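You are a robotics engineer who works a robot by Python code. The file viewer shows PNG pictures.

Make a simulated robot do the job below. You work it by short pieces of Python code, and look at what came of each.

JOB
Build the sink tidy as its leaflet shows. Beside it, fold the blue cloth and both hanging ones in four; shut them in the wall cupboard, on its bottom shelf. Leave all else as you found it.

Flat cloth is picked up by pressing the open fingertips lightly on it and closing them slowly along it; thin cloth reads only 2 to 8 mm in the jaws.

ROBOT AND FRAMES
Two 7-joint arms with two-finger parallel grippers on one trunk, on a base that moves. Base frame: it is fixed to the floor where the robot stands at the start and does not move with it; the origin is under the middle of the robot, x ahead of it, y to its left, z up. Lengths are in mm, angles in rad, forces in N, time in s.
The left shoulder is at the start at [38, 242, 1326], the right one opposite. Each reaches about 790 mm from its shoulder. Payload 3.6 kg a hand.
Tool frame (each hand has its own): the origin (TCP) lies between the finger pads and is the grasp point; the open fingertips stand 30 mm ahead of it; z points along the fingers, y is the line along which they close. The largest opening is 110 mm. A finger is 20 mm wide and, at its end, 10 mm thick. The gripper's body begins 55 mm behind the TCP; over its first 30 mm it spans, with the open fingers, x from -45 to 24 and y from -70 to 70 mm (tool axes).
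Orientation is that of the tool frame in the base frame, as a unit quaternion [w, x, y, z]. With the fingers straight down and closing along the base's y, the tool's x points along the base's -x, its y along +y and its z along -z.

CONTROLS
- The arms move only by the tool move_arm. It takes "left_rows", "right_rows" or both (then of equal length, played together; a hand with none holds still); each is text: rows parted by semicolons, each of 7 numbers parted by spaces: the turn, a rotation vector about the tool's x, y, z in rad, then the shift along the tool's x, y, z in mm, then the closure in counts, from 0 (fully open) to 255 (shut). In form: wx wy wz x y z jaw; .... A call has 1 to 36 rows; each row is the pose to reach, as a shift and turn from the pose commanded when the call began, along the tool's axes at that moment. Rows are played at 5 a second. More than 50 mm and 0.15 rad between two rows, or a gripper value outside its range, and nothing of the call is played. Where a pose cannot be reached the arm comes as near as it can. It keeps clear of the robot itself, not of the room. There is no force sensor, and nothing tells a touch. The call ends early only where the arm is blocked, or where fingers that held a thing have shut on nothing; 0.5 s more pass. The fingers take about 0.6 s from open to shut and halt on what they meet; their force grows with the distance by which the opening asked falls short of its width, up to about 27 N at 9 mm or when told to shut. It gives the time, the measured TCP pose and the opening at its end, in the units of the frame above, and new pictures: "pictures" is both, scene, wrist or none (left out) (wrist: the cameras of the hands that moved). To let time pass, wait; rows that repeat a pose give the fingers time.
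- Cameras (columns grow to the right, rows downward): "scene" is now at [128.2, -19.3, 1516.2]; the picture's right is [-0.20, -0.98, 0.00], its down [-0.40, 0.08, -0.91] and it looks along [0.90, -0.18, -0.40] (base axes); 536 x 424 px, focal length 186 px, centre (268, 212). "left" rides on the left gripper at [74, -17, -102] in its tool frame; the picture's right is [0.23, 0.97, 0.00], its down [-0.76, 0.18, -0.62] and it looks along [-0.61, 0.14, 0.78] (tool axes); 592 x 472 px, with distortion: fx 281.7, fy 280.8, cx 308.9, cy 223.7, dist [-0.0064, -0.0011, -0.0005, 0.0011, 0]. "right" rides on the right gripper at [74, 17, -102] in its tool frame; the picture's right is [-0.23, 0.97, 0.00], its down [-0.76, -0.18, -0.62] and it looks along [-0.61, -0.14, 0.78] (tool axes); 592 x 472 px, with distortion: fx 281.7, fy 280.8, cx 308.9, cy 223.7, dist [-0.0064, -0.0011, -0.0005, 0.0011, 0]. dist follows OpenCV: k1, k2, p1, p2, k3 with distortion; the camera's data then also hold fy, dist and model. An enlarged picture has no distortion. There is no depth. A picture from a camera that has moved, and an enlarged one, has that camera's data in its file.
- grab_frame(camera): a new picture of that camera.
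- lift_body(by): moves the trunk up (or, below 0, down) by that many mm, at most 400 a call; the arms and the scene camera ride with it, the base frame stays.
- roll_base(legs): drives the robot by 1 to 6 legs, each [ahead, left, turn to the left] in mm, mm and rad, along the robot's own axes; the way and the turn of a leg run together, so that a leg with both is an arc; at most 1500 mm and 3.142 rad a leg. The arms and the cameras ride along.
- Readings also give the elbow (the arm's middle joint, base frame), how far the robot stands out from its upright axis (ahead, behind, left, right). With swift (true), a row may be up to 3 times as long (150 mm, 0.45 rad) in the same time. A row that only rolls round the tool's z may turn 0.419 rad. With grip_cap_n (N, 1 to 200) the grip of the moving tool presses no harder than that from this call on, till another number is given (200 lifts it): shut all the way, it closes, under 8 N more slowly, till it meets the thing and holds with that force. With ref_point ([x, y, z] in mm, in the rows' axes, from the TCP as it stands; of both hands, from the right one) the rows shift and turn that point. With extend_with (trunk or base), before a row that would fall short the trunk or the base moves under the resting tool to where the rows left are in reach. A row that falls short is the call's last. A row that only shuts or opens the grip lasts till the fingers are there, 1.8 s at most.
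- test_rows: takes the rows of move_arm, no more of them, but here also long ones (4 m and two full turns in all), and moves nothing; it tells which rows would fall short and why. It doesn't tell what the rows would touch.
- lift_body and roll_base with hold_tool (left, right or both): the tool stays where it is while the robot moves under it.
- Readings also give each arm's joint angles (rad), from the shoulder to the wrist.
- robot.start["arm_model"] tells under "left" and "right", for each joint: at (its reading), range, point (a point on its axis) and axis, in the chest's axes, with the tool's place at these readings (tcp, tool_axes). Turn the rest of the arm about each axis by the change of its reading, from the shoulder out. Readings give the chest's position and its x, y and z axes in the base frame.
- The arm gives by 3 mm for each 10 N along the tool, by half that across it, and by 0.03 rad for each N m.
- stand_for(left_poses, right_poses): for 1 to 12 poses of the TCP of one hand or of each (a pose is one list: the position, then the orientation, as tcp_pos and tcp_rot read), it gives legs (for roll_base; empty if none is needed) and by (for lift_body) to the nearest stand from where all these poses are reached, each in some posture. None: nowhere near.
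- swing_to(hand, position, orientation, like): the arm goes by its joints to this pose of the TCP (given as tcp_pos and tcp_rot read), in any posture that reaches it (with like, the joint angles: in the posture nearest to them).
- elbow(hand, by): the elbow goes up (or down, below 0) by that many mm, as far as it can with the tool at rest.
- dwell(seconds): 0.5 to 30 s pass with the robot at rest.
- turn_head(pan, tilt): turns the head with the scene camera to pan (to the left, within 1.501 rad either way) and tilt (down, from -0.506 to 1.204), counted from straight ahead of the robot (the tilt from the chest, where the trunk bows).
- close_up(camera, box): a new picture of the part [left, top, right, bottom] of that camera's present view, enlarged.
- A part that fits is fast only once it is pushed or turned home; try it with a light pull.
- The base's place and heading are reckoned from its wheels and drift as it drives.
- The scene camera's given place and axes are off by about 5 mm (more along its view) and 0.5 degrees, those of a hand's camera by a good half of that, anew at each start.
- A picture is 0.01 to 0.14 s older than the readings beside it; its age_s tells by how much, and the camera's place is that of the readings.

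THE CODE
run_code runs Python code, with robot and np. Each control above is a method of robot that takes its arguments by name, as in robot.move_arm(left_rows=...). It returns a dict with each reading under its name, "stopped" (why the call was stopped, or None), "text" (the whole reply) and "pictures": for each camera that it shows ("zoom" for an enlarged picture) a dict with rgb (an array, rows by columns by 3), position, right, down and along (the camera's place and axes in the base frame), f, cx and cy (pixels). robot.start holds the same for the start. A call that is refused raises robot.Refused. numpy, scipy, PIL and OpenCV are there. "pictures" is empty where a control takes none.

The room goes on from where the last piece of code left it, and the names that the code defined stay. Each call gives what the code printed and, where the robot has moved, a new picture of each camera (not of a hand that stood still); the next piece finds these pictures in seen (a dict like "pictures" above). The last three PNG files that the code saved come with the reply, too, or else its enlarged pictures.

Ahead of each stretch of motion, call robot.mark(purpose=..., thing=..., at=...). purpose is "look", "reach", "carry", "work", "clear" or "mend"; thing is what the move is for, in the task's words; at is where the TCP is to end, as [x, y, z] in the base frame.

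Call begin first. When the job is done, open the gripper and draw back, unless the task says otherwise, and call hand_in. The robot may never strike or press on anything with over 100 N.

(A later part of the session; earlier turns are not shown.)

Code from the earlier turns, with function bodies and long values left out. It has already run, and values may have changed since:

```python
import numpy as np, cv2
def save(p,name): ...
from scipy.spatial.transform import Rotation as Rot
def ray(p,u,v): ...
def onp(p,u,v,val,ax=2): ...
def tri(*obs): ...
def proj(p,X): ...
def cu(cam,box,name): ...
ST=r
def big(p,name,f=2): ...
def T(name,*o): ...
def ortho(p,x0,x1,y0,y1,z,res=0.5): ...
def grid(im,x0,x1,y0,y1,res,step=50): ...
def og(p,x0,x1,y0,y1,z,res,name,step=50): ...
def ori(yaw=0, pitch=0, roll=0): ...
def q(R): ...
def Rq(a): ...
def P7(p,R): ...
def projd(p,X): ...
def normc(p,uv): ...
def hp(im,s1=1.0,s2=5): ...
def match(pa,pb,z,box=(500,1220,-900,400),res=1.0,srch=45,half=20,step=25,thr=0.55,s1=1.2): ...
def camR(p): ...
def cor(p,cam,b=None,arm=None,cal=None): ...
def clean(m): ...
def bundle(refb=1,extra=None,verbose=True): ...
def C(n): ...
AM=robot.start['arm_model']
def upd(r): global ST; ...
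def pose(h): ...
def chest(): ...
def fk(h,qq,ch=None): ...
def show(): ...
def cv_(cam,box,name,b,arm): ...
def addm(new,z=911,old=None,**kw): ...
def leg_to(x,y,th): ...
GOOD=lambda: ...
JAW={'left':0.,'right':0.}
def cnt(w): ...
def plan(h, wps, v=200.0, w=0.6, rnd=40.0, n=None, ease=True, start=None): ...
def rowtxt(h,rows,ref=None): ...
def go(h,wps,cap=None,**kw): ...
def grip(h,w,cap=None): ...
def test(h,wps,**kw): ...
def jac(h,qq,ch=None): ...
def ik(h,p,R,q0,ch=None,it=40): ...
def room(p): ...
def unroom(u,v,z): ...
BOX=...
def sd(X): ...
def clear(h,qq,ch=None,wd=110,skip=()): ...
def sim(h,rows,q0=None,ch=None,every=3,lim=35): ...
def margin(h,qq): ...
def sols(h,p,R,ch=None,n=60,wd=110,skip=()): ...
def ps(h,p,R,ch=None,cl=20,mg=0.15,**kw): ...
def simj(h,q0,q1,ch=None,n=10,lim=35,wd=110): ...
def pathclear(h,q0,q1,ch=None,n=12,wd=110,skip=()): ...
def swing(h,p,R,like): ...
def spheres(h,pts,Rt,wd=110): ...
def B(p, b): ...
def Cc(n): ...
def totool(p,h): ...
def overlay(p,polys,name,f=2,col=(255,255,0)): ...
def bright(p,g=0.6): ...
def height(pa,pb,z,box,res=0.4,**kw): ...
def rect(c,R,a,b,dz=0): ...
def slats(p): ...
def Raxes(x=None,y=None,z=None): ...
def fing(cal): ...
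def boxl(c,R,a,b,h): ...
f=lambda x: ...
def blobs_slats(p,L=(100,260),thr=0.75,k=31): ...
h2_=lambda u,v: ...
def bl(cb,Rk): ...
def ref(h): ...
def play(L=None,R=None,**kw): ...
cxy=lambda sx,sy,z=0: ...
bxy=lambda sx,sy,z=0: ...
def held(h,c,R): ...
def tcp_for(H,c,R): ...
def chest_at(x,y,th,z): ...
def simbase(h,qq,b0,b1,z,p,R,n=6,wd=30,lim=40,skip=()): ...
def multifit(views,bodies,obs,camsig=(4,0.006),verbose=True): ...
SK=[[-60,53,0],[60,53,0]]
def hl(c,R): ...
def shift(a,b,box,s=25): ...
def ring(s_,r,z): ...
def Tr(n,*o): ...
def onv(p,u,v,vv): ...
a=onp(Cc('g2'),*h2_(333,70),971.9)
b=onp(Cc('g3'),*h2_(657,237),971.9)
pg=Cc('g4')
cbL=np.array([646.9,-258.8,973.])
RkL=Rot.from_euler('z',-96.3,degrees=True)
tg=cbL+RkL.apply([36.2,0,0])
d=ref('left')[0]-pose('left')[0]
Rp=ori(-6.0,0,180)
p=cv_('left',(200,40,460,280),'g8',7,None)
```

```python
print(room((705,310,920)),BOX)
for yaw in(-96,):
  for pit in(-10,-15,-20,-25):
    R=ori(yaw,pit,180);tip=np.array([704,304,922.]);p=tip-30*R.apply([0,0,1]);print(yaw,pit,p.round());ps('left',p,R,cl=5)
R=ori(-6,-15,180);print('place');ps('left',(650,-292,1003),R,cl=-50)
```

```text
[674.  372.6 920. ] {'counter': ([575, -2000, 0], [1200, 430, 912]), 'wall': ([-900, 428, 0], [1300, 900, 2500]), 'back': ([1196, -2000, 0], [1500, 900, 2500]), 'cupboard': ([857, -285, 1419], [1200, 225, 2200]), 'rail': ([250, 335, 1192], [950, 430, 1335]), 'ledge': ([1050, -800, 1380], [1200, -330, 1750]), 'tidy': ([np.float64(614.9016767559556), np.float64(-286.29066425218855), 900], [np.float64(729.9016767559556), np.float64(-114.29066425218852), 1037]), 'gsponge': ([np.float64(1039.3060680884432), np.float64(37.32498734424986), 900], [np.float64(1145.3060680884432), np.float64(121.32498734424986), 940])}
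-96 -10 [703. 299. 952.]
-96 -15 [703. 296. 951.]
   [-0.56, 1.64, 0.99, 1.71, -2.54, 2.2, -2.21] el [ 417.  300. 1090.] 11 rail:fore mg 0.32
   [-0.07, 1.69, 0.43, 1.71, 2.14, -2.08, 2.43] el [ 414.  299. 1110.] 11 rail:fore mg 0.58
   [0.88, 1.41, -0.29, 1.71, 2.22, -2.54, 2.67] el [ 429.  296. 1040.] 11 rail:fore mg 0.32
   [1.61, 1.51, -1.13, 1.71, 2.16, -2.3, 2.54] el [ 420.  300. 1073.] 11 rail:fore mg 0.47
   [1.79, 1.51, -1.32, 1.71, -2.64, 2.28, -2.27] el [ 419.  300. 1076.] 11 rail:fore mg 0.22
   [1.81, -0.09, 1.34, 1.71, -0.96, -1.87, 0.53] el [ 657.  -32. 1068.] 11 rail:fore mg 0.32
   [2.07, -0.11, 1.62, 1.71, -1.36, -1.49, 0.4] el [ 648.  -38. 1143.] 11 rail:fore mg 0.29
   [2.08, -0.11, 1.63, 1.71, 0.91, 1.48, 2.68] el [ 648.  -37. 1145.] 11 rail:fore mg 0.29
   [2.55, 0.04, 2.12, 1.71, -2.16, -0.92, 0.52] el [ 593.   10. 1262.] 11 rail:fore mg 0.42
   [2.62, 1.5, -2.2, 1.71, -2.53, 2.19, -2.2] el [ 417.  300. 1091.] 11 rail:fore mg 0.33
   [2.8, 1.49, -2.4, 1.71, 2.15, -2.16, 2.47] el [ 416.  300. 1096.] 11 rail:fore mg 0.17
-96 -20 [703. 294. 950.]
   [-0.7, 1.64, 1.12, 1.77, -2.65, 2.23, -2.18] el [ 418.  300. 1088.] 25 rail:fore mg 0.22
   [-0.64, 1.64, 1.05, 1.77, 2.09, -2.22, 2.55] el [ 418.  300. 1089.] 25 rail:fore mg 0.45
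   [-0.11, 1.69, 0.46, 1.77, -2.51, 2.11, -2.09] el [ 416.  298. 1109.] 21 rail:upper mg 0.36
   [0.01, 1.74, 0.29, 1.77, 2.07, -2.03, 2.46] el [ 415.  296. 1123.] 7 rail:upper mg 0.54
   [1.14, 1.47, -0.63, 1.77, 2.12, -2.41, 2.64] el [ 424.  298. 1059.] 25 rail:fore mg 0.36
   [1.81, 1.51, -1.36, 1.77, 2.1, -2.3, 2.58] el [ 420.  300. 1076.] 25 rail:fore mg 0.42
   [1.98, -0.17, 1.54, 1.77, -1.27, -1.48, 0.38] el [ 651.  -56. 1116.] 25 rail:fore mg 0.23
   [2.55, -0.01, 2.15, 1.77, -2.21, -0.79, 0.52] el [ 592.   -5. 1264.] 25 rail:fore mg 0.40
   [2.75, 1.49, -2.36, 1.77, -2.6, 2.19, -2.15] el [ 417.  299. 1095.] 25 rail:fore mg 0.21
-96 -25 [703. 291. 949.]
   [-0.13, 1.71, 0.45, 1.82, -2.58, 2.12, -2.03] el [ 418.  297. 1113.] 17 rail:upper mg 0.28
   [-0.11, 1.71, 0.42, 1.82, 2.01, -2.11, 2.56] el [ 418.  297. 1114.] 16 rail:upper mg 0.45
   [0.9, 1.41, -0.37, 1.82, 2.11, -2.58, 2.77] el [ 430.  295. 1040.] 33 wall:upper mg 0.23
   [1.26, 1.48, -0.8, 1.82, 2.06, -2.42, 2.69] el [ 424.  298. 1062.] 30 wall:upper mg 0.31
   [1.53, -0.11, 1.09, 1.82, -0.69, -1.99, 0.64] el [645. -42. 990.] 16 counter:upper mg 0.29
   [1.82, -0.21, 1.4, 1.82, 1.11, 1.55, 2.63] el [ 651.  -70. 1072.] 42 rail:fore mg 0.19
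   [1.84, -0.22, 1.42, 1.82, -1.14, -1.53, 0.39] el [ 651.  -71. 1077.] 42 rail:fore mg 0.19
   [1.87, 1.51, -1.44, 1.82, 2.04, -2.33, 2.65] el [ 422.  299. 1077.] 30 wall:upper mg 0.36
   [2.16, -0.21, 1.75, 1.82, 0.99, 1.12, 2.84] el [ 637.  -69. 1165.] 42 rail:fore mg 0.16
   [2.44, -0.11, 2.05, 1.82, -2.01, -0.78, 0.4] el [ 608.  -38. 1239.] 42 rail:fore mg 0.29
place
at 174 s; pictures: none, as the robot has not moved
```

```python
print(np.round(AM['left']['range'],2).tolist())
for yaw in(84,):
  for pit in(20,25,30,40):
    R=ori(yaw,pit,180);tip=np.array([704,308,922.]);p=tip-30*R.apply([0,0,1]);print(yaw,pit,p.round());ps('left',p,R,cl=5,n=100)
```

```text
[[-1.15, 2.97], [-0.4, 2.57], [-2.57, 2.57], [0.03, 2.51], [-2.86, 2.86], [-2.86, 2.86], [-3.0, 3.0]]
84 20 [703. 298. 950.]
84 25 [703. 295. 949.]
   [-0.41, 1.66, 0.78, 1.81, -2.69, 2.21, 1.02] el [ 418.  299. 1095.] 18 wall:cam mg 0.17
   [-0.38, 1.66, 0.75, 1.81, 2.01, -2.2, -0.56] el [ 418.  299. 1096.] 18 wall:cam mg 0.66
   [0.82, 1.38, -0.26, 1.81, 2.12, -2.64, -0.35] el [ 431.  294. 1030.] 18 wall:cam mg 0.22
   [1.14, 1.47, -0.66, 1.81, 2.06, -2.43, -0.46] el [ 424.  298. 1058.] 18 wall:cam mg 0.43
   [1.45, 1.5, -1.0, 1.81, 2.04, -2.37, -0.49] el [ 422.  299. 1068.] 18 wall:cam mg 0.49
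   [1.54, -0.11, 1.1, 1.81, 1.14, 1.98, -0.68] el [646. -39. 993.] 18 wall:cam mg 0.30
   [1.68, -0.16, 1.25, 1.81, -0.92, -1.76, -2.65] el [ 651.  -56. 1031.] 18 wall:cam mg 0.24
   [1.84, 1.51, -1.41, 1.81, 2.03, -2.32, -0.51] el [ 421.  299. 1076.] 18 wall:cam mg 0.54
   [1.89, -0.21, 1.46, 1.81, 1.1, 1.47, -0.48] el [ 651.  -69. 1090.] 18 wall:cam mg 0.19
   [2.22, -0.18, 1.82, 1.81, -1.64, -1.04, -2.84] el [ 633.  -61. 1182.] 18 wall:cam mg 0.16
   [2.23, -0.18, 1.83, 1.81, 0.94, 1.03, -0.25] el [ 632.  -60. 1184.] 18 wall:cam mg 0.22
   [2.32, 1.51, -1.92, 1.81, 2.02, -2.27, -0.54] el [ 420.  299. 1085.] 18 wall:cam mg 0.60
   [2.63, 1.49, -2.25, 1.81, 2.02, -2.22, -0.55] el [ 419.  299. 1092.] 18 wall:cam mg 0.31
   [2.75, 0.13, 2.38, 1.81, -0.09, 0.54, 0.73] el [ 555.   36. 1300.] 18 wall:cam mg 0.19
84 30 [702. 293. 948.]
   [-0.67, 1.65, 1.03, 1.87, 1.96, -2.27, -0.48] el [ 422.  299. 1089.] 30 wall:upper mg 0.49
   [-0.0, 2.34, -0.23, 1.86, -1.82, 1.24, 1.62] el [ 449.  216. 1268.] 18 rail:upper mg 0.23
   [0.0, 2.32, -0.22, 1.87, 2.0, -1.27, -0.82] el [ 447.  220. 1265.] 14 rail:upper mg 0.25
   [1.01, 1.44, -0.54, 1.87, 2.02, -2.53, -0.37] el [ 428.  297. 1048.] 32 wall:upper mg 0.33
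   [1.43, 1.49, -1.01, 1.87, 1.99, -2.41, -0.42] el [ 425.  298. 1066.] 30 wall:upper mg 0.45
   [1.67, -0.22, 1.26, 1.86, -0.98, -1.62, -2.7] el [ 647.  -75. 1028.] 32 wall:cam mg 0.18
   [1.89, 1.5, -1.49, 1.87, 1.98, -2.35, -0.45] el [ 423.  299. 1076.] 30 wall:upper mg 0.51
   [2.23, 1.5, -1.86, 1.87, 1.97, -2.31, -0.46] el [ 422.  299. 1083.] 30 wall:upper mg 0.55
   [2.47, -0.13, 2.11, 1.87, -2.13, -0.61, -2.72] el [ 603.  -43. 1244.] 32 wall:cam mg 0.27
   [2.54, 1.49, -2.18, 1.87, 1.96, -2.26, -0.48] el [ 422.  299. 1091.] 30 wall:upper mg 0.38
84 40 [702. 289. 945.]
   [-0.56, 1.69, 0.83, 1.95, 1.86, -2.31, -0.34] el [ 430.  296. 1098.] 32 wall:upper mg 0.55
   [-0.29, 1.75, 0.52, 1.95, 1.84, -2.22, -0.37] el [ 430.  294. 1116.] 14 rail:upper mg 0.56
   [1.0, 1.41, -0.59, 1.95, 1.96, -2.68, -0.2] el [ 434.  294. 1039.] 34 wall:upper mg 0.19
   [1.33, 1.46, -0.97, 1.95, 1.91, -2.55, -0.26] el [ 432.  296. 1058.] 32 wall:upper mg 0.31
   [1.77, 1.48, -1.44, 1.95, 1.89, -2.46, -0.29] el [ 431.  297. 1071.] 31 wall:upper mg 0.40
   [2.18, 1.47, -1.88, 1.95, 1.87, -2.4, -0.31] el [ 430.  297. 1083.] 32 wall:upper mg 0.46
   [2.48, 1.46, -2.2, 1.95, 1.86, -2.34, -0.33] el [ 430.  296. 1093.] 32 wall:upper mg 0.37
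   [2.58, -0.1, 2.31, 1.95, 0.02, 0.27, 0.94] el [ 586.  -36. 1269.] 52 counter:body mg 0.25
   [2.66, -0.02, 2.4, 1.95, -0.52, 0.29, 1.41] el [ 574.  -13. 1285.] 52 counter:body mg 0.17
at 174 s; pictures: none, as the robot has not moved
```

```python
import time
def swivel(h,p,R,q0,ch=None,step=0.12,n=25):
    out=[]
    qq,e=ik(h,np.array(p,float),R,q0,ch,it=60)
    if e>2e-3: return out
    out.append(qq);lo,hi=np.array(AM[h]['range']).T
    for s in(1,-1):
        q1=qq.copy();prev=None;L=[]
        for i in range(n):
            J=jac(h,q1,ch)[2];nv=np.linalg.svd(J)[2][-1]
            if prev is None:
                dz=jac(h,q1+1e-3*nv,ch)[0][3][2]-jac(h,q1,ch)[0][3][2];nv=nv*np.sign(dz)*s
            elif nv@prev<0: nv=-nv
            prev=nv;q2=q1+step*nv
            if (q2<lo+0.05).any() or (q2>hi-0.05).any(): break
            q1,e=ik(h,np.array(p,float),R,q2,ch)
            if e>2e-3: break
            L.append(q1)
        out=out+L if s==1 else L[::-1]+out
    return out
def showsw(h,p,R,q0,ch=None,k=3,wd=110,lim=40,**kw):
    for qq in swivel(h,p,R,q0,ch,**kw)[::k]:
        print('   ',np.round(qq,2).tolist(),'el',room(jac(h,qq,ch)[0][3]).round(),'mg %.2f'%margin(h,qq),{k_:v for k_,v in clear(h,qq,ch,wd).items() if v[0]<lim})
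for yaw,pit in((-96,-15),(-96,-18),(-88,-18)):
    R=ori(yaw,pit,180);tip=np.array([704,304,922.]);p=tip-30*R.apply([0,0,1]);print(yaw,pit)
    showsw('left',p,R,[1.8,1.51,-1.36,1.77,-2.6,2.28,-2.2],k=4,wd=95)
R=ori(-96,-17,180);p=np.array([704,304,922.])-30*R.apply([0,0,1])
Lw=[((642.8,-295,1075),Rp,80.5),((665,-150,1085),ori(-20,-3,180),90),((700,150,1020),ori(-75,-15,180),98),((703,270,990),R,98),(p,R,98)]
Lr=plan('left',Lw,start=(*ref('left'),JAW['left']),v=220,w=0.7);sim('left',Lr);r=robot.test_rows(left_rows=rowtxt('left',Lr,ref('left')));print(r['text'])
```

```text
-96 -15
    [1.04, 1.46, -0.49, 1.71, -2.81, 2.43, -2.4] el [ 396.  335. 1055.] mg 0.05 {'wall': (31, 'upper'), 'rail': (11, 'fore')}
    [1.33, 1.5, -0.83, 1.71, -2.71, 2.34, -2.32] el [ 393.  336. 1067.] mg 0.15 {'wall': (30, 'upper'), 'rail': (11, 'fore')}
    [1.66, 1.51, -1.18, 1.71, -2.66, 2.3, -2.29] el [ 391.  336. 1074.] mg 0.21 {'wall': (30, 'upper'), 'rail': (11, 'fore')}
    [1.98, 1.52, -1.52, 1.71, -2.62, 2.26, -2.26] el [ 390.  337. 1080.] mg 0.25 {'wall': (29, 'upper'), 'rail': (11, 'fore')}
    [2.31, 1.51, -1.87, 1.71, -2.58, 2.23, -2.23] el [ 389.  337. 1085.] mg 0.29 {'wall': (29, 'upper'), 'rail': (11, 'fore')}
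    [2.64, 1.5, -2.22, 1.71, -2.53, 2.19, -2.2] el [ 388.  336. 1091.] mg 0.33 {'wall': (30, 'upper'), 'rail': (11, 'fore')}
-96 -18
    [1.18, 1.48, -0.67, 1.75, -2.81, 2.39, -2.34] el [ 394.  336. 1061.] mg 0.05 {'wall': (30, 'upper'), 'rail': (19, 'fore')}
    [1.49, 1.5, -1.01, 1.75, -2.74, 2.33, -2.29] el [ 392.  336. 1070.] mg 0.13 {'wall': (30, 'upper'), 'rail': (19, 'fore')}
    [1.82, 1.51, -1.36, 1.75, -2.69, 2.29, -2.25] el [ 391.  336. 1077.] mg 0.17 {'wall': (30, 'upper'), 'rail': (19, 'fore')}
    [2.15, 1.51, -1.71, 1.75, -2.65, 2.26, -2.22] el [ 390.  337. 1082.] mg 0.21 {'wall': (29, 'upper'), 'rail': (19, 'fore')}
    [2.47, 1.51, -2.05, 1.75, -2.61, 2.22, -2.2] el [ 389.  336. 1088.] mg 0.25 {'wall': (30, 'upper'), 'rail': (19, 'fore')}
    [2.79, 1.49, -2.4, 1.75, -2.55, 2.17, -2.16] el [ 388.  336. 1096.] mg 0.17 {'wall': (30, 'upper'), 'rail': (19, 'fore')}
-88 -18
    [1.51, 1.47, -1.02, 1.71, -2.81, 2.42, -2.23] el [ 402.  335. 1068.] mg 0.05 {'wall': (31, 'upper'), 'rail': (19, 'fore')}
    [1.82, 1.48, -1.36, 1.71, -2.74, 2.36, -2.17] el [ 400.  335. 1077.] mg 0.13 {'wall': (31, 'upper'), 'rail': (19, 'fore')}
    [2.14, 1.48, -1.71, 1.71, -2.67, 2.31, -2.13] el [ 399.  335. 1084.] mg 0.19 {'wall': (31, 'upper'), 'rail': (19, 'fore')}
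    [2.46, 1.47, -2.06, 1.71, -2.61, 2.26, -2.08] el [ 397.  335. 1093.] mg 0.25 {'wall': (31, 'upper'), 'rail': (19, 'fore')}
    [2.77, 1.45, -2.4, 1.71, -2.53, 2.18, -2.03] el [ 396.  334. 1105.] mg 0.16 {'wall': (32, 'upper'), 'rail': (19, 'fore')}
0 [ 643. -295. 1015.] el [ 641.   -7. 1173.] [2.16, 0.17, -1.5, 1.71, -1.91, 2.02, 0.88]  {'tidy': (-52, 'finger')}
1 [ 643. -295. 1047.] el [ 633.   -9. 1193.] [2.23, 0.16, -1.48, 1.66, -1.87, 2.07, 0.82]  {'tidy': (-20, 'finger')}
2 [ 646. -277. 1074.] el [ 626.    7. 1210.] [2.29, 0.21, -1.47, 1.65, -1.84, 2.12, 0.73]  {'tidy': (7, 'finger')}
3 [ 652. -236. 1079.] el [ 621.   44. 1212.] [2.31, 0.33, -1.49, 1.72, -1.81, 2.15, 0.59]  {'tidy': (12, 'finger')}
6 [ 670. -108. 1076.] el [ 582.  148. 1208.] [2.4, 0.68, -1.63, 1.86, -1.82, 2.24, 0.03]  {'tidy': (16, 'finger')}
9 [ 685.   19. 1048.] el [ 526.  218. 1197.] [2.55, 0.95, -1.93, 1.92, -1.97, 2.32, -0.74]  {'rail': (8, 'upper')}
10 [ 690.   62. 1039.] el [ 507.  235. 1192.] [2.62, 1.02, -2.05, 1.91, -2.05, 2.33, -1.0]  {'rail': (-7, 'upper')}
11 [ 695.  104. 1030.] el [ 490.  249. 1186.] [2.69, 1.09, -2.17, 1.9, -2.13, 2.34, -1.25]  {'rail': (-19, 'upper')}
12 [ 699.  146. 1021.] el [ 473.  261. 1177.] [2.76, 1.15, -2.28, 1.87, -2.22, 2.33, -1.49]  {'rail': (-27, 'upper')}
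13 [ 701.  189. 1010.] el [ 454.  274. 1163.] [2.84, 1.23, -2.38, 1.85, -2.3, 2.3, -1.71]  {'rail': (-27, 'upper')}
14 [ 702.  231. 1000.] el [ 437.  286. 1145.] [2.92, 1.32, -2.47, 1.81, -2.39, 2.27, -1.93]  {'rail': (-14, 'upper')}
15 [703. 270. 985.] el [ 423.  295. 1118.] [2.92, 1.42, -2.47, 1.77, -2.5, 2.25, -2.15]  {'wall': (34, 'upper'), 'rail': (3, 'fore')}
17 [703. 295. 951.] el [ 416.  299. 1099.] [2.88, 1.48, -2.49, 1.73, -2.52, 2.15, -2.15]  {'wall': (30, 'upper'), 'rail': (16, 'fore')}
every row is in reach
at 174 s; pictures: scene
```

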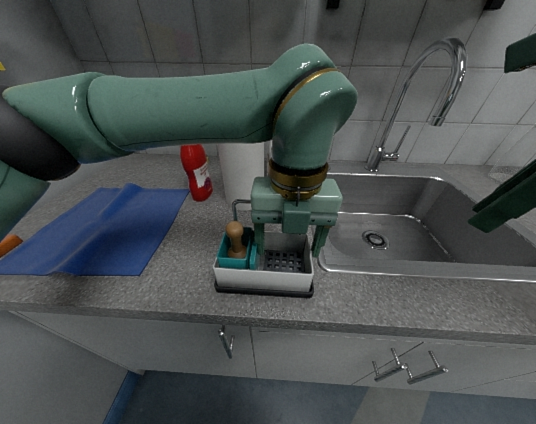

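```python
BOX['rail']=([250,350,1322],[950,430,1345]);BOX['pink']=([315,342,1208],[580,380,1347]);BOX['yellow']=([645,336,1196],[897,380,1345])
Rs=ori(-96,-17,180);ps0=np.array([704,304,922.])-30*Rs.apply([0,0,1])
for Lw in([((642.8,-295,1075),Rp,80.5),((660,-125,1078),ori(-12,0,180),90),((690,-10,985),ori(-35,-5,180),98),((703,240,980),ori(-96,-17,180),98)],
          [((642.8,-295,1075),Rp,80.5),((665,-125,1078),ori(-30,-5,180),90),((720,-10,985),ori(-65,-15,180),98),((703,240,980),ori(-96,-17,180),98)]):
    Lr=plan('left',Lw,start=(*ref('left'),JAW['left']),v=220,w=0.7);sim('left',Lr,every=2,lim=45);print()
```

```text
0 [ 643. -295. 1015.] el [ 641.   -7. 1173.] [2.16, 0.17, -1.5, 1.72, -1.91, 2.02, 0.88]  {'tidy': (-52, 'finger')}
1 [ 643. -295. 1046.] el [ 634.   -9. 1193.] [2.23, 0.16, -1.48, 1.66, -1.87, 2.07, 0.83]  {'tidy': (-21, 'finger')}
2 [ 645. -277. 1072.] el [ 626.    7. 1209.] [2.29, 0.21, -1.47, 1.66, -1.84, 2.12, 0.76]  {'tidy': (5, 'finger')}
3 [ 649. -237. 1076.] el [ 622.   45. 1209.] [2.3, 0.33, -1.47, 1.75, -1.83, 2.14, 0.69]  {'tidy': (9, 'finger')}
4 [ 653. -194. 1077.] el [ 613.   86. 1207.] [2.31, 0.47, -1.49, 1.84, -1.83, 2.15, 0.6]  {'tidy': (10, 'finger')}
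5 [ 657. -152. 1077.] el [ 598.  124. 1203.] [2.33, 0.6, -1.51, 1.9, -1.83, 2.17, 0.5]  {'tidy': (10, 'finger')}
6 [ 664. -113. 1066.] el [ 584.  157. 1194.] [2.34, 0.72, -1.56, 1.95, -1.84, 2.17, 0.36]  {'tidy': (2, 'finger')}
8 [ 680.  -46. 1014.] el [ 560.  203. 1165.] [2.3, 0.9, -1.69, 2.0, -1.91, 2.13, -0.02]  {'pink': (37, 'upper')}
10 [691.  18. 984.] el [ 532.  234. 1152.] [2.34, 1.04, -1.85, 2.0, -2.0, 2.14, -0.44]  {'pink': (21, 'upper')}
12 [695.  82. 983.] el [ 501.  255. 1152.] [2.46, 1.14, -2.0, 1.97, -2.11, 2.21, -0.91]  {'pink': (9, 'upper')}
13 [696. 114. 983.] el [ 486.  264. 1149.] [2.53, 1.19, -2.08, 1.96, -2.18, 2.23, -1.15]  {'pink': (6, 'upper')}
14 [698. 145. 982.] el [ 471.  273. 1145.] [2.6, 1.24, -2.16, 1.94, -2.26, 2.25, -1.38]  {'pink': (7, 'upper')}
15 [700. 177. 981.] el [ 457.  280. 1139.] [2.67, 1.29, -2.23, 1.91, -2.33, 2.26, -1.61]  {'pink': (11, 'upper')}
16 [701. 209. 981.] el [ 444.  287. 1131.] [2.74, 1.35, -2.3, 1.88, -2.41, 2.26, -1.83]  {'wall': (40, 'upper'), 'pink': (17, 'upper')}
18 [703. 240. 980.] el [ 432.  292. 1121.] [2.8, 1.4, -2.35, 1.84, -2.48, 2.26, -2.05]  {'wall': (36, 'upper'), 'pink': (26, 'upper'), 'yellow': (34, 'fore')}

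0 [ 643. -295. 1015.] el [ 641.   -7. 1173.] [2.16, 0.17, -1.5, 1.72, -1.91, 2.02, 0.88]  {'tidy': (-52, 'finger')}
1 [ 643. -295. 1046.] el [ 634.   -9. 1193.] [2.23, 0.16, -1.48, 1.66, -1.87, 2.07, 0.83]  {'tidy': (-21, 'finger')}
2 [ 645. -277. 1072.] el [ 626.    6. 1209.] [2.29, 0.21, -1.47, 1.65, -1.84, 2.12, 0.72]  {'tidy': (5, 'finger')}
3 [ 650. -237. 1076.] el [ 622.   43. 1211.] [2.3, 0.33, -1.49, 1.72, -1.81, 2.15, 0.55]  {'tidy': (9, 'finger')}
4 [ 656. -194. 1077.] el [ 612.   81. 1211.] [2.33, 0.45, -1.53, 1.79, -1.79, 2.17, 0.37]  {'tidy': (10, 'finger')}
5 [ 662. -152. 1077.] el [ 599.  116. 1210.] [2.36, 0.57, -1.57, 1.83, -1.79, 2.2, 0.17]  {'tidy': (10, 'finger')}
6 [ 670. -117. 1068.] el [ 588.  140. 1207.] [2.38, 0.65, -1.64, 1.85, -1.81, 2.22, -0.05]  {'tidy': (7, 'finger')}
8 [ 694.  -65. 1030.] el [ 578.  163. 1197.] [2.39, 0.73, -1.8, 1.86, -1.88, 2.21, -0.45]  {}
10 [715. -13. 992.] el [ 569.  181. 1188.] [2.4, 0.8, -1.97, 1.85, -1.98, 2.17, -0.82]  {}
12 [715.  68. 983.] el [ 527.  226. 1180.] [2.51, 0.98, -2.12, 1.91, -2.09, 2.16, -1.16]  {'pink': (12, 'upper')}
13 [712. 111. 983.] el [ 501.  248. 1173.] [2.6, 1.09, -2.21, 1.92, -2.16, 2.16, -1.36]  {'pink': (-1, 'upper')}
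14 [709. 154. 982.] el [ 475.  266. 1162.] [2.69, 1.19, -2.31, 1.91, -2.24, 2.17, -1.56]  {'pink': (-5, 'upper')}
15 [706. 197. 981.] el [ 451.  280. 1147.] [2.8, 1.28, -2.4, 1.89, -2.33, 2.19, -1.78]  {'pink': (2, 'upper')}
16 [704. 229. 980.] el [ 435.  289. 1134.] [2.88, 1.35, -2.46, 1.86, -2.4, 2.2, -1.96]  {'wall': (39, 'upper'), 'pink': (14, 'upper'), 'yellow': (40, 'fore')}
17 [703. 240. 980.] el [ 430.  291. 1129.] [2.9, 1.37, -2.48, 1.84, -2.43, 2.21, -2.02]  {'wall': (37, 'upper'), 'pink': (18, 'upper'), 'yellow': (33, 'fore')}
at 174 s; pictures: none, as the robot has not moved
```

```python
Lw=[((642.8,-295,1075),Rp,80.5),((660,-125,1080),ori(-12,0,180),90),((690,-10,985),ori(-35,-5,180),98),((703,240,980),ori(-96,-17,180),98)]
Lr=plan('left',Lw,start=(*ref('left'),JAW['left']),v=220,w=0.7)
sw=swivel('left',*pose('left'),ST['left_joint angles'],step=0.05)
for dz in(-50,-80):
    q0=min(sw,key=lambda x:abs(jac('left',x)[0][3][2]-(1167+dz)));print(dz,q0.round(2));sim('left',Lr+plan('left',[(ps0,Rs)],start=(*Lw[-1][:2],0)),q0=q0,every=2,lim=45)
```

```text
-50 [ 1.9  0.1 -1.3  1.7 -2.2  2.3  0.8]
0 [ 643. -295. 1015.] el [ 654.  -17. 1124.] [1.98, 0.14, -1.3, 1.71, -2.24, 2.32, 0.75]  {'tidy': (-52, 'finger')}
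1 [ 643. -295. 1046.] el [ 649.  -19. 1147.] [2.05, 0.13, -1.28, 1.66, -2.2, 2.37, 0.7]  {'tidy': (-21, 'finger')}
2 [ 645. -277. 1073.] el [ 644.   -4. 1166.] [2.12, 0.18, -1.27, 1.66, -2.17, 2.41, 0.64]  {'tidy': (6, 'finger')}
3 [ 649. -237. 1077.] el [ 641.   34. 1167.] [2.12, 0.3, -1.26, 1.75, -2.14, 2.42, 0.58]  {'tidy': (10, 'finger')}
4 [ 653. -194. 1078.] el [ 633.   76. 1165.] [2.13, 0.44, -1.27, 1.83, -2.12, 2.43, 0.49]  {'tidy': (11, 'finger')}
5 [ 657. -151. 1078.] el [ 619.  116. 1164.] [2.15, 0.57, -1.28, 1.9, -2.1, 2.44, 0.39]  {'tidy': (11, 'finger')}
6 [ 664. -113. 1067.] el [ 603.  151. 1157.] [2.15, 0.69, -1.32, 1.95, -2.09, 2.43, 0.26]  {'tidy': (4, 'finger')}
8 [ 680.  -47. 1015.] el [ 573.  202. 1131.] [2.1, 0.9, -1.44, 2.0, -2.11, 2.34, -0.1]  {}
10 [691.  18. 984.] el [ 540.  235. 1124.] [2.14, 1.05, -1.6, 2.0, -2.16, 2.31, -0.52]  {'pink': (41, 'upper')}
12 [695.  82. 983.] el [ 507.  258. 1129.] [2.27, 1.17, -1.76, 1.97, -2.26, 2.35, -0.99]  {'pink': (27, 'upper')}
14 [698. 145. 982.] el [ 475.  275. 1126.] [2.4, 1.27, -1.92, 1.94, -2.39, 2.38, -1.45]  {'pink': (24, 'upper')}
16 [701. 209. 981.] el [ 447.  288. 1115.] [2.52, 1.38, -2.04, 1.88, -2.52, 2.37, -1.9]  {'wall': (38, 'upper'), 'pink': (32, 'upper')}
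18 [703. 240. 980.] el [ 434.  294. 1107.] [2.56, 1.43, -2.08, 1.84, -2.58, 2.35, -2.12]  {'wall': (34, 'upper'), 'pink': (35, 'fore'), 'yellow': (34, 'fore')}
20 [703. 268. 965.] el [ 425.  297. 1097.] [2.55, 1.47, -2.09, 1.79, -2.59, 2.28, -2.16]  {'wall': (31, 'upper'), 'pink': (37, 'fore'), 'yellow': (26, 'fore')}
22 [703. 295. 951.] el [ 417.  300. 1089.] [2.53, 1.51, -2.1, 1.73, -2.58, 2.21, -2.2]  {'wall': (30, 'upper'), 'pink': (41, 'fore'), 'yellow': (20, 'fore')}
-80 [ 1.9  0.1 -1.2  1.7 -2.5  2.5  0.6]
0 [ 643. -295. 1015.] el [ 657.  -27. 1095.] [1.88, 0.1, -1.18, 1.71, -2.49, 2.55, 0.6]  {'tidy': (-52, 'finger')}
1 [ 643. -295. 1046.] el [ 653.  -30. 1120.] [1.96, 0.1, -1.17, 1.66, -2.45, 2.58, 0.56]  {'tidy': (-21, 'finger')}
2 [ 645. -277. 1073.] el [ 650.  -15. 1141.] [2.02, 0.14, -1.16, 1.66, -2.41, 2.62, 0.51]  {'tidy': (6, 'finger')}
3 [ 649. -237. 1077.] el [ 649.   24. 1142.] [2.03, 0.27, -1.15, 1.75, -2.37, 2.63, 0.45]  {'tidy': (10, 'finger')}
4 [ 653. -194. 1078.] el [ 642.   66. 1142.] [2.04, 0.4, -1.15, 1.83, -2.34, 2.64, 0.37]  {'tidy': (11, 'finger')}
5 [ 657. -151. 1078.] el [ 629.  107. 1141.] [2.05, 0.54, -1.16, 1.9, -2.3, 2.64, 0.27]  {'tidy': (11, 'finger')}
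6 [ 664. -113. 1067.] el [ 614.  143. 1134.] [2.04, 0.67, -1.18, 1.95, -2.28, 2.62, 0.15]  {'tidy': (4, 'finger')}
8 [ 680.  -47. 1015.] el [ 581.  198. 1110.] [1.98, 0.88, -1.29, 2.0, -2.26, 2.5, -0.19]  {}
10 [691.  18. 984.] el [ 545.  234. 1106.] [2.01, 1.05, -1.44, 2.0, -2.28, 2.43, -0.59]  {}
12 [695.  82. 983.] el [ 510.  258. 1115.] [2.15, 1.17, -1.62, 1.97, -2.35, 2.45, -1.05]  {'pink': (39, 'upper')}
14 [698. 145. 982.] el [ 478.  276. 1116.] [2.28, 1.28, -1.78, 1.94, -2.46, 2.45, -1.5]  {'pink': (33, 'upper')}
16 [701. 209. 981.] el [ 449.  289. 1108.] [2.39, 1.39, -1.89, 1.88, -2.58, 2.42, -1.94]  {'wall': (38, 'upper'), 'pink': (39, 'upper')}
18 [703. 240. 980.] el [ 436.  294. 1101.] [2.42, 1.43, -1.92, 1.84, -2.63, 2.39, -2.15]  {'wall': (34, 'upper'), 'pink': (38, 'fore'), 'yellow': (35, 'fore')}
20 [703. 268. 965.] el [ 426.  297. 1093.] [2.4, 1.48, -1.93, 1.79, -2.62, 2.31, -2.18]  {'wall': (31, 'upper'), 'pink': (38, 'fore'), 'yellow': (26, 'fore')}
22 [703. 295. 951.] el [ 418.  300. 1086.] [2.37, 1.51, -1.94, 1.73, -2.6, 2.23, -2.21]  {'wall': (30, 'upper'), 'pink': (41, 'fore'), 'yellow': (20, 'fore')}
at 174 s; pictures: none, as the robot has not moved
```

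```python
robot.mark(purpose='clear',thing='grey grid',at=[643,-295,1075])
Lw=[((642.6,-296,1075),Rp,80.5),((660,-125,1080),ori(-12,0,180),90),((690,-10,985),ori(-35,-5,180),98)]
go('left',Lw,v=220,w=0.7,rnd=25)
robot.mark(purpose='reach',thing='orange sponge',at=[703,295,951])
r=upd(robot.elbow(hand='left',by=-35));show()
r=upd(robot.turn_head(pan=0.6,tilt=0.5));big(r['pictures']['scene'],'a')
```

```text
left [689.1  -8.8 985.6] z [-0.071, 0.046, -0.996] y [-0.576, -0.817, 0.004] w 98.3 elbow [553.9, 224.0, 1117.9] q [2.07, 1.0, -1.51, 2.0, -2.14, 2.3, -0.32]
right [ 589.7 -520.  1109.8] z [0.136, 0.115, -0.984] y [0.643, -0.766, -0.001] w 25.5 elbow [398.9, -756.9, 1193.9] q [2.64, 1.08, -1.7, 2.1, -1.71, 2.1, -0.42]
t 178.0 base [207.6, -236.9, -0.092] chest [303.8, -243.2, 1076.9] bow 0.266 trunk [-190.0, 573.0] out [560.0, 330.0, 550.0, 570.0] head [0.051, 0.702]
at 179 s; pictures: scene, left, a.png
```

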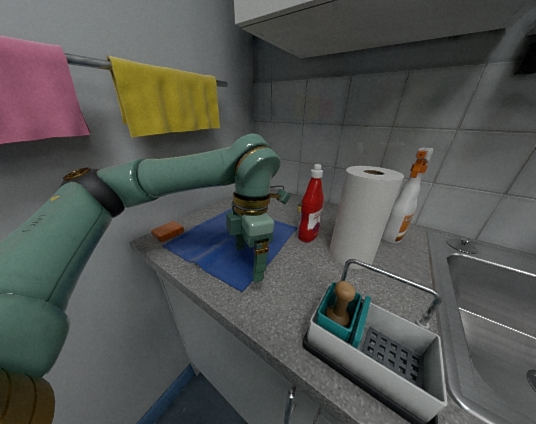

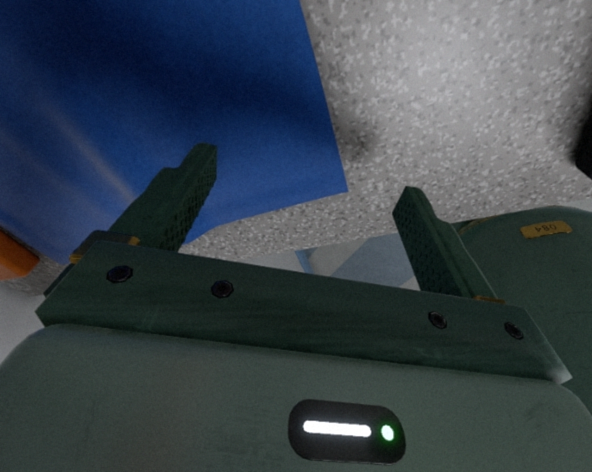

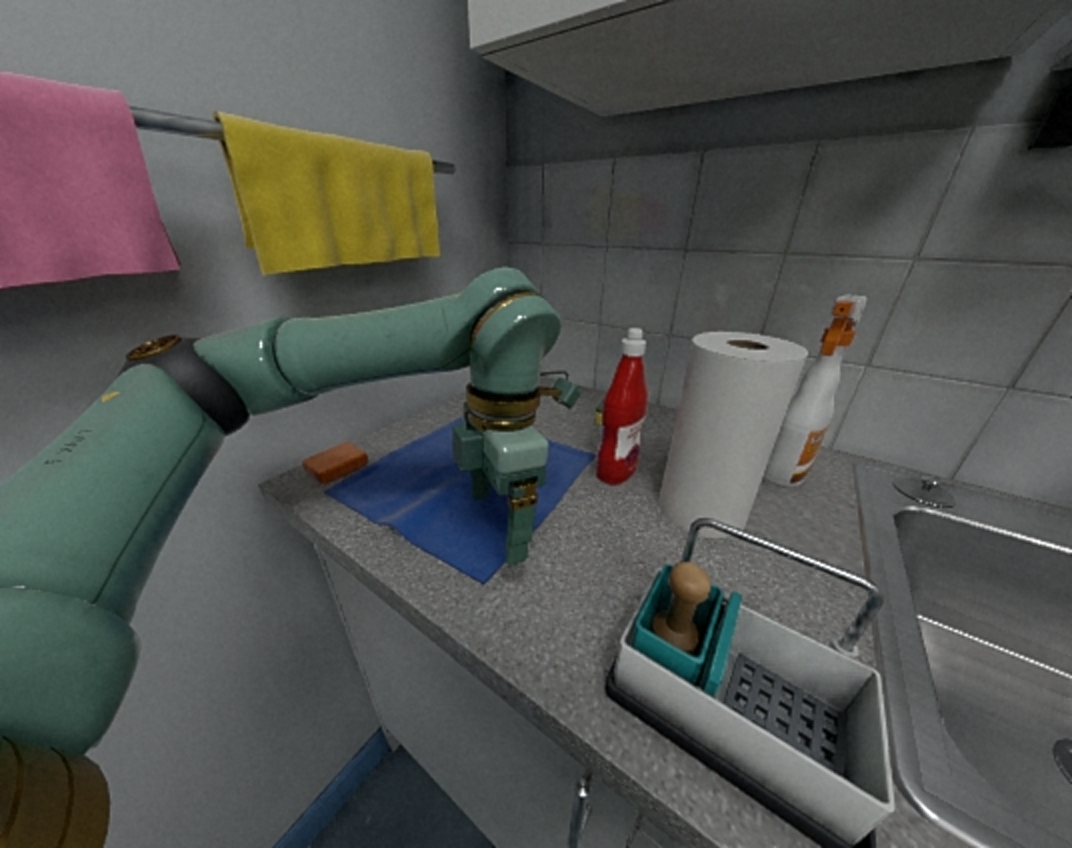

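```python
p=cv_('scene',(135,205,205,260),'s1',7,None);big(p,'a')
p=cv_('scene',(0,20,240,170),'h1',7,None);big(p,'b')
p=cv_('scene',(120,180,320,310),'b1',7,None);big(p,'c')
```

```text
at 179 s; pictures: a.png, b.png, c.png
```

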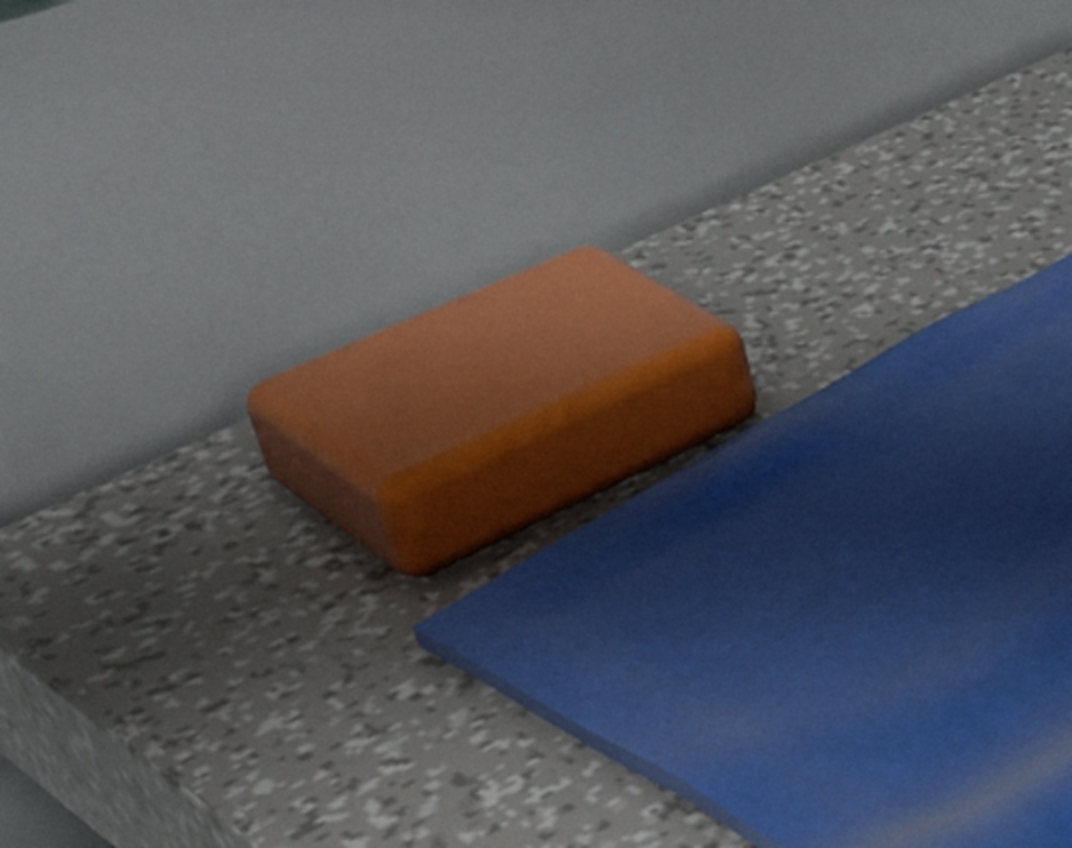

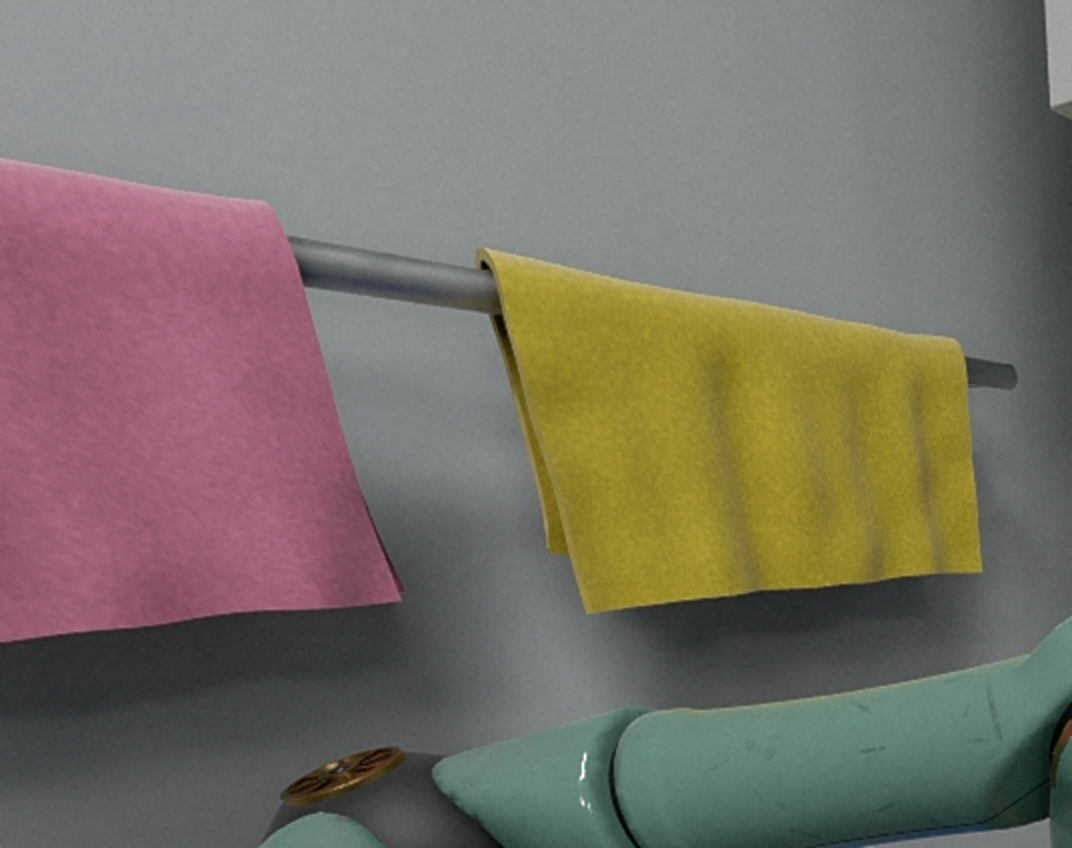

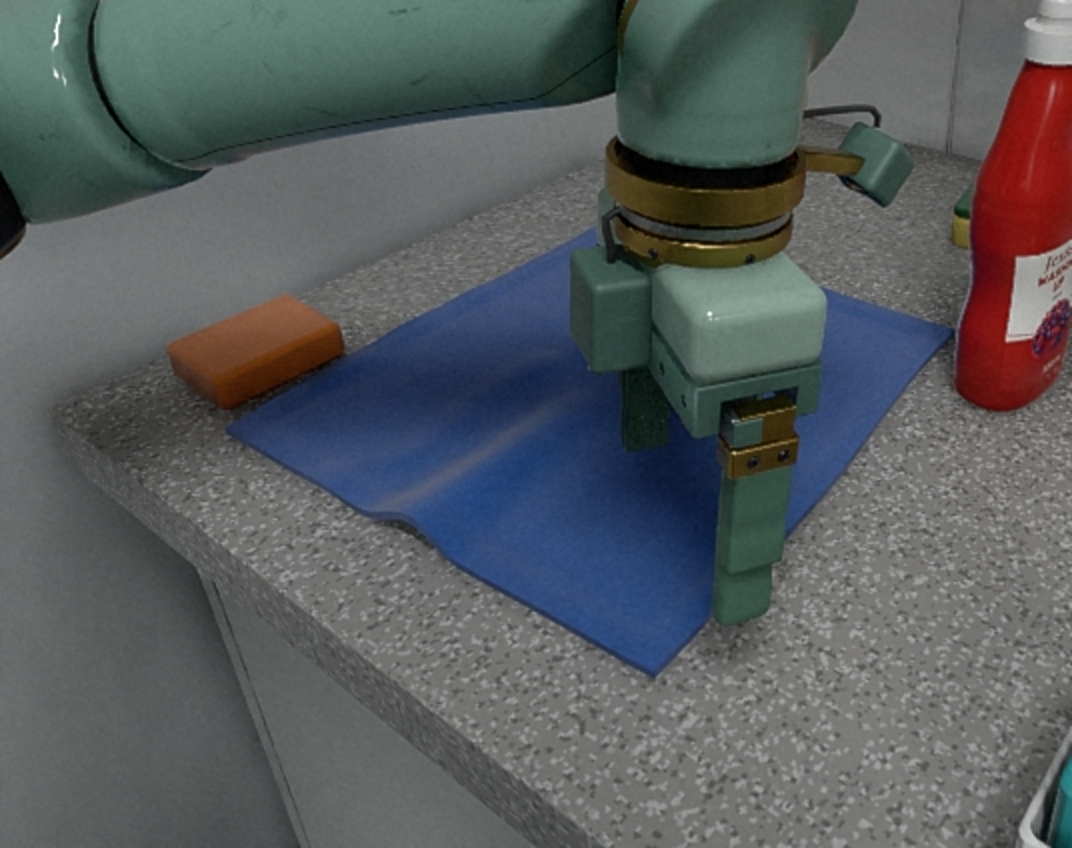

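```python
p=Cc('s1')
for z in(930,932):
    G=np.array([onp(p,*h2_(*uv),z) for uv in[(243,396),(592,240),(745,333),(385,493)]]);print(z,G.round(1).tolist(),G.mean(0),[np.linalg.norm(G[i]-G[i-1]).round(1) for i in range(4)])
print([onp(p,*h2_(*uv),909).round(1) for uv in[(405,583),(762,415),(268,478)]])
print('wall',[room(onp(p,*h2_(*uv),909)).round(1) for uv in[(100,485),(850,152)]])
Lw=[((703,245,980),ori(-96,-17,180),98)]
Lr=plan('left',Lw,start=(*ref('left'),JAW['left']),v=200,w=0.7);sim('left',Lr,every=2,lim=45)
```

```text
930 [[673.3, 338.1, 930.0], [746.8, 330.9, 930.0], [737.7, 271.7, 930.0], [666.7, 284.1, 930.0]] [706.1 306.2 930. ] [np.float64(54.5), np.float64(73.8), np.float64(60.0), np.float64(72.1)]
932 [[671.8, 334.8, 932.0], [744.8, 327.6, 932.0], [735.8, 268.7, 932.0], [665.2, 281.1, 932.0]] [704.4 303.  932. ] [np.float64(54.1), np.float64(73.4), np.float64(59.6), np.float64(71.7)]
[array([665.8, 285.4, 909. ]), array([738.1, 273.1, 909. ]), array([673.9, 340.6, 909. ])]
wall [array([620. , 425.3, 909. ]), array([791.3, 421.2, 909. ])]
0 [690.  -2. 985.] el [ 551.  226. 1119.] [2.08, 1.01, -1.53, 2.0, -2.15, 2.3, -0.37]  {}
2 [693.  53. 984.] el [ 522.  249. 1126.] [2.19, 1.12, -1.67, 1.98, -2.22, 2.34, -0.78]  {'pink': (33, 'upper')}
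4 [696. 118. 982.] el [ 489.  268. 1127.] [2.33, 1.23, -1.84, 1.95, -2.33, 2.38, -1.25]  {'pink': (25, 'upper')}
6 [700. 182. 981.] el [ 459.  284. 1120.] [2.45, 1.33, -1.98, 1.9, -2.47, 2.38, -1.7]  {'wall': (42, 'upper'), 'pink': (28, 'upper')}
8 [703. 237. 980.] el [ 436.  293. 1108.] [2.54, 1.42, -2.06, 1.84, -2.58, 2.36, -2.08]  {'wall': (34, 'upper'), 'pink': (35, 'fore'), 'yellow': (35, 'fore')}
9 [703. 245. 980.] el [ 433.  294. 1106.] [2.55, 1.43, -2.06, 1.83, -2.59, 2.35, -2.14]  {'wall': (34, 'upper'), 'pink': (34, 'fore'), 'yellow': (31, 'fore')}
at 179 s; pictures: none, as the robot has not moved
```

```python
Rs=ori(-97.5,-16,180)
robot.mark(purpose='reach',thing='orange sponge',at=[704,297,951])
go('left',[((702,225,980),Rs,98),((704,272,976),Rs,98,120)],v=200,w=0.7);show()
p=cv_('left',(120,40,520,360),'s2',7,None);big(p,'a')
p=cv_('scene',(100,150,240,260),'s3',7,None);big(p,'b')
```

```text
left [703.6 272.5 976.5] z [0.039, 0.274, -0.961] y [-0.991, 0.13, -0.003] w 98.3 elbow [424.1, 298.0, 1096.9] q [2.51, 1.48, -2.01, 1.77, -2.61, 2.32, -2.24]
right [ 589.9 -520.1 1109.7] z [0.136, 0.115, -0.984] y [0.642, -0.767, -0.001] w 25.5 elbow [398.9, -756.9, 1193.9] q [2.64, 1.08, -1.7, 2.1, -1.71, 2.1, -0.42]
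t 182.4 base [207.6, -236.9, -0.092] chest [304.0, -243.2, 1076.8] bow 0.267 trunk [-190.0, 573.0] out [510.0, 330.0, 610.0, 570.0] head [0.6, 0.499]
at 182 s; pictures: scene, left, a.png, b.png
```

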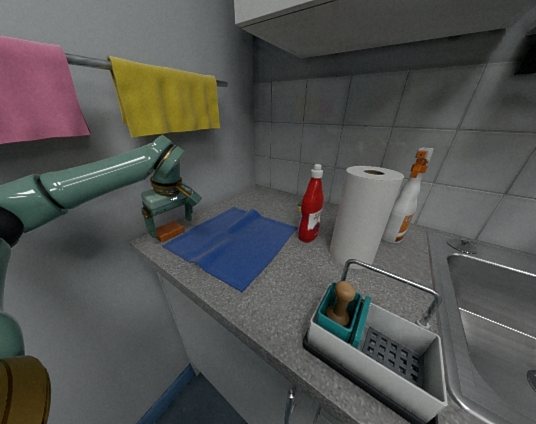

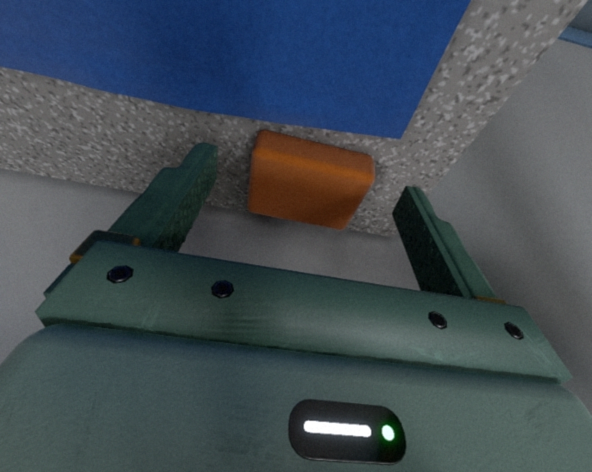

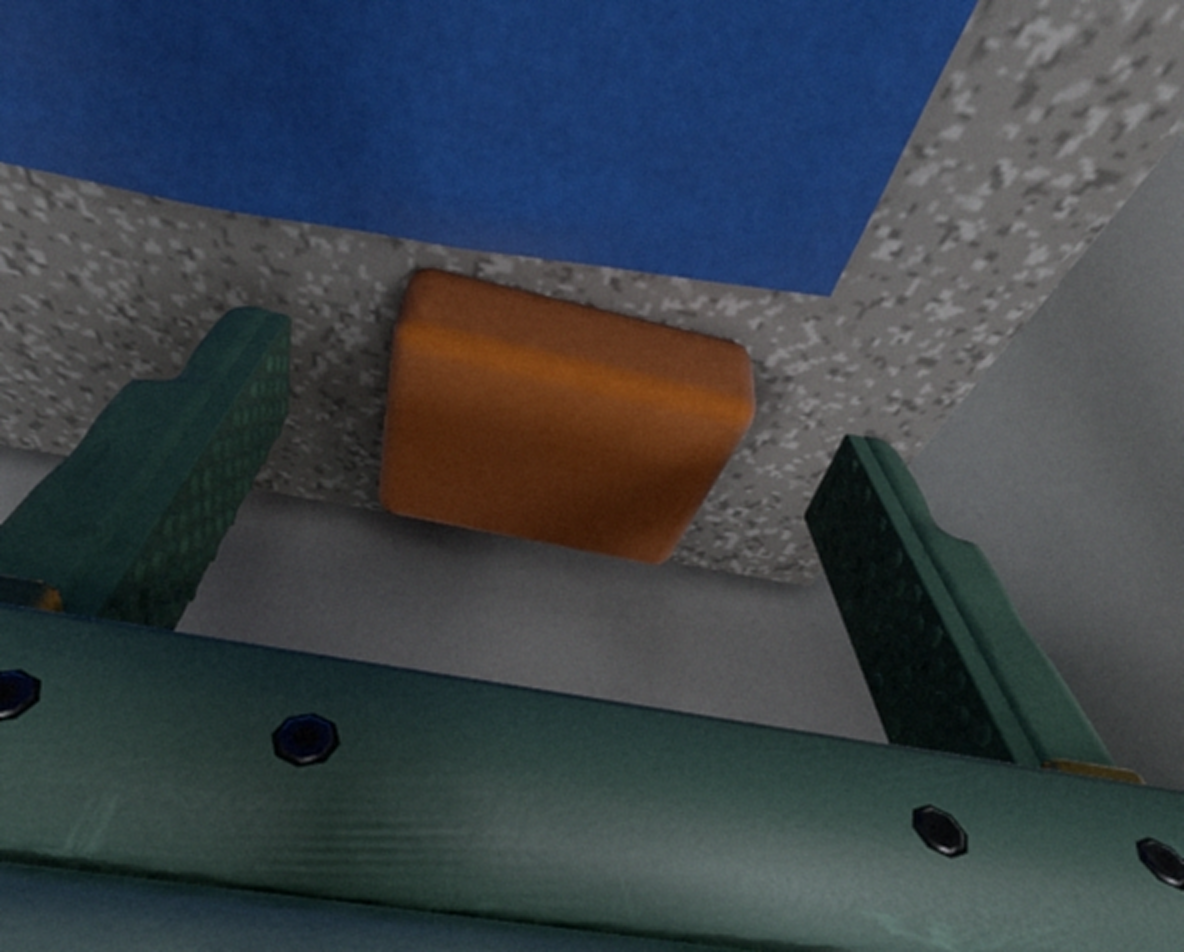

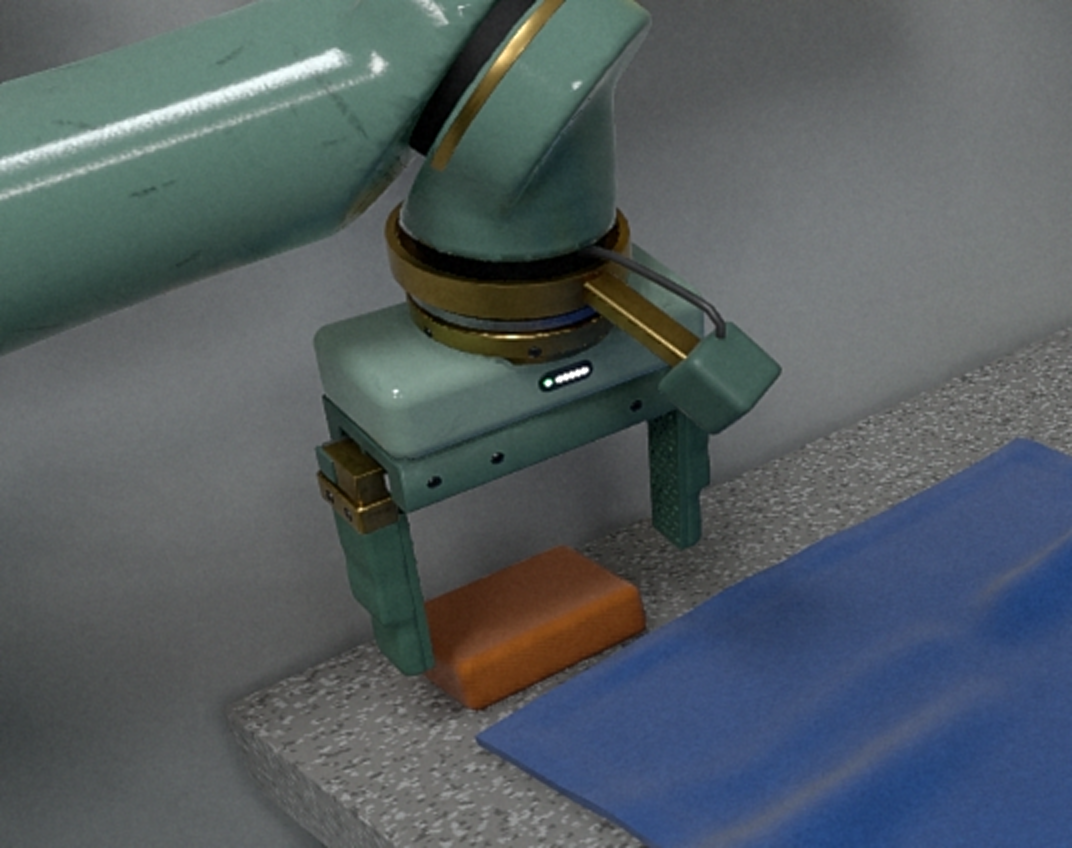

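```python
p=Cc('s2')
for z in(929,931,933):
    G=np.array([onp(p,*h2_(*uv),z) for uv in[(395,325),(760,408),(665,566),(378,512)]]);print(z,G.round(1).tolist(),G.mean(0),[np.linalg.norm(G[i]-G[i-1]).round(1) for i in range(4)])
for z in(907,909,911): print([onp(p,*h2_(*uv),z).round(1) for uv in[(415,265),(750,342)]])
print('blue corner',onp(p,*h2_(832,295),913), 'wall',room(onp(p,*h2_(800,583),909)))
for a,b in(((395,325),(745,333)),((760,408),(385,493)),((665,566),(243,396)),((378,512),(592,240))):
    print(tri((p,*h2_(*a)),(Cc('s1'),*h2_(*b))))
```

```text
929 [[738.4, 276.7, 929.0], [665.4, 287.1, 929.0], [673.5, 345.5, 929.0], [746.8, 335.6, 929.0]] [706.1 311.2 929. ] [np.float64(59.5), np.float64(73.7), np.float64(58.9), np.float64(74.0)]
931 [[738.0, 275.0, 931.0], [666.1, 285.3, 931.0], [674.1, 342.7, 931.0], [746.2, 333.0, 931.0]] [706.1 309.  931. ] [np.float64(58.5), np.float64(72.6), np.float64(57.9), np.float64(72.8)]
933 [[737.5, 273.3, 933.0], [666.8, 283.4, 933.0], [674.6, 339.9, 933.0], [745.6, 330.3, 933.0]] [706.1 306.7 933. ] [np.float64(57.6), np.float64(71.4), np.float64(57.0), np.float64(71.6)]
[array([738.5, 279.1, 907. ]), array([665.5, 288.7, 907. ])]
[array([738.1, 277.6, 909. ]), array([666.1, 287.1, 909. ])]
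[array([737.7, 276.1, 911. ]), array([666.7, 285.5, 911. ])]
blue corner [654.7 270.2 913. ] wall [589.6 430.2 909. ]
(array([739.3, 276.1, 928.2]), array([1.3, 1.3]))
(array([666.4, 284.7, 930.5]), array([0.8, 0.8]))
(array([674.3, 341.7, 929.7]), array([1.6, 1.6]))
(array([746.3, 331.2, 931. ]), array([1.1, 1.1]))
at 182 s; pictures: none, as the robot has not moved
```

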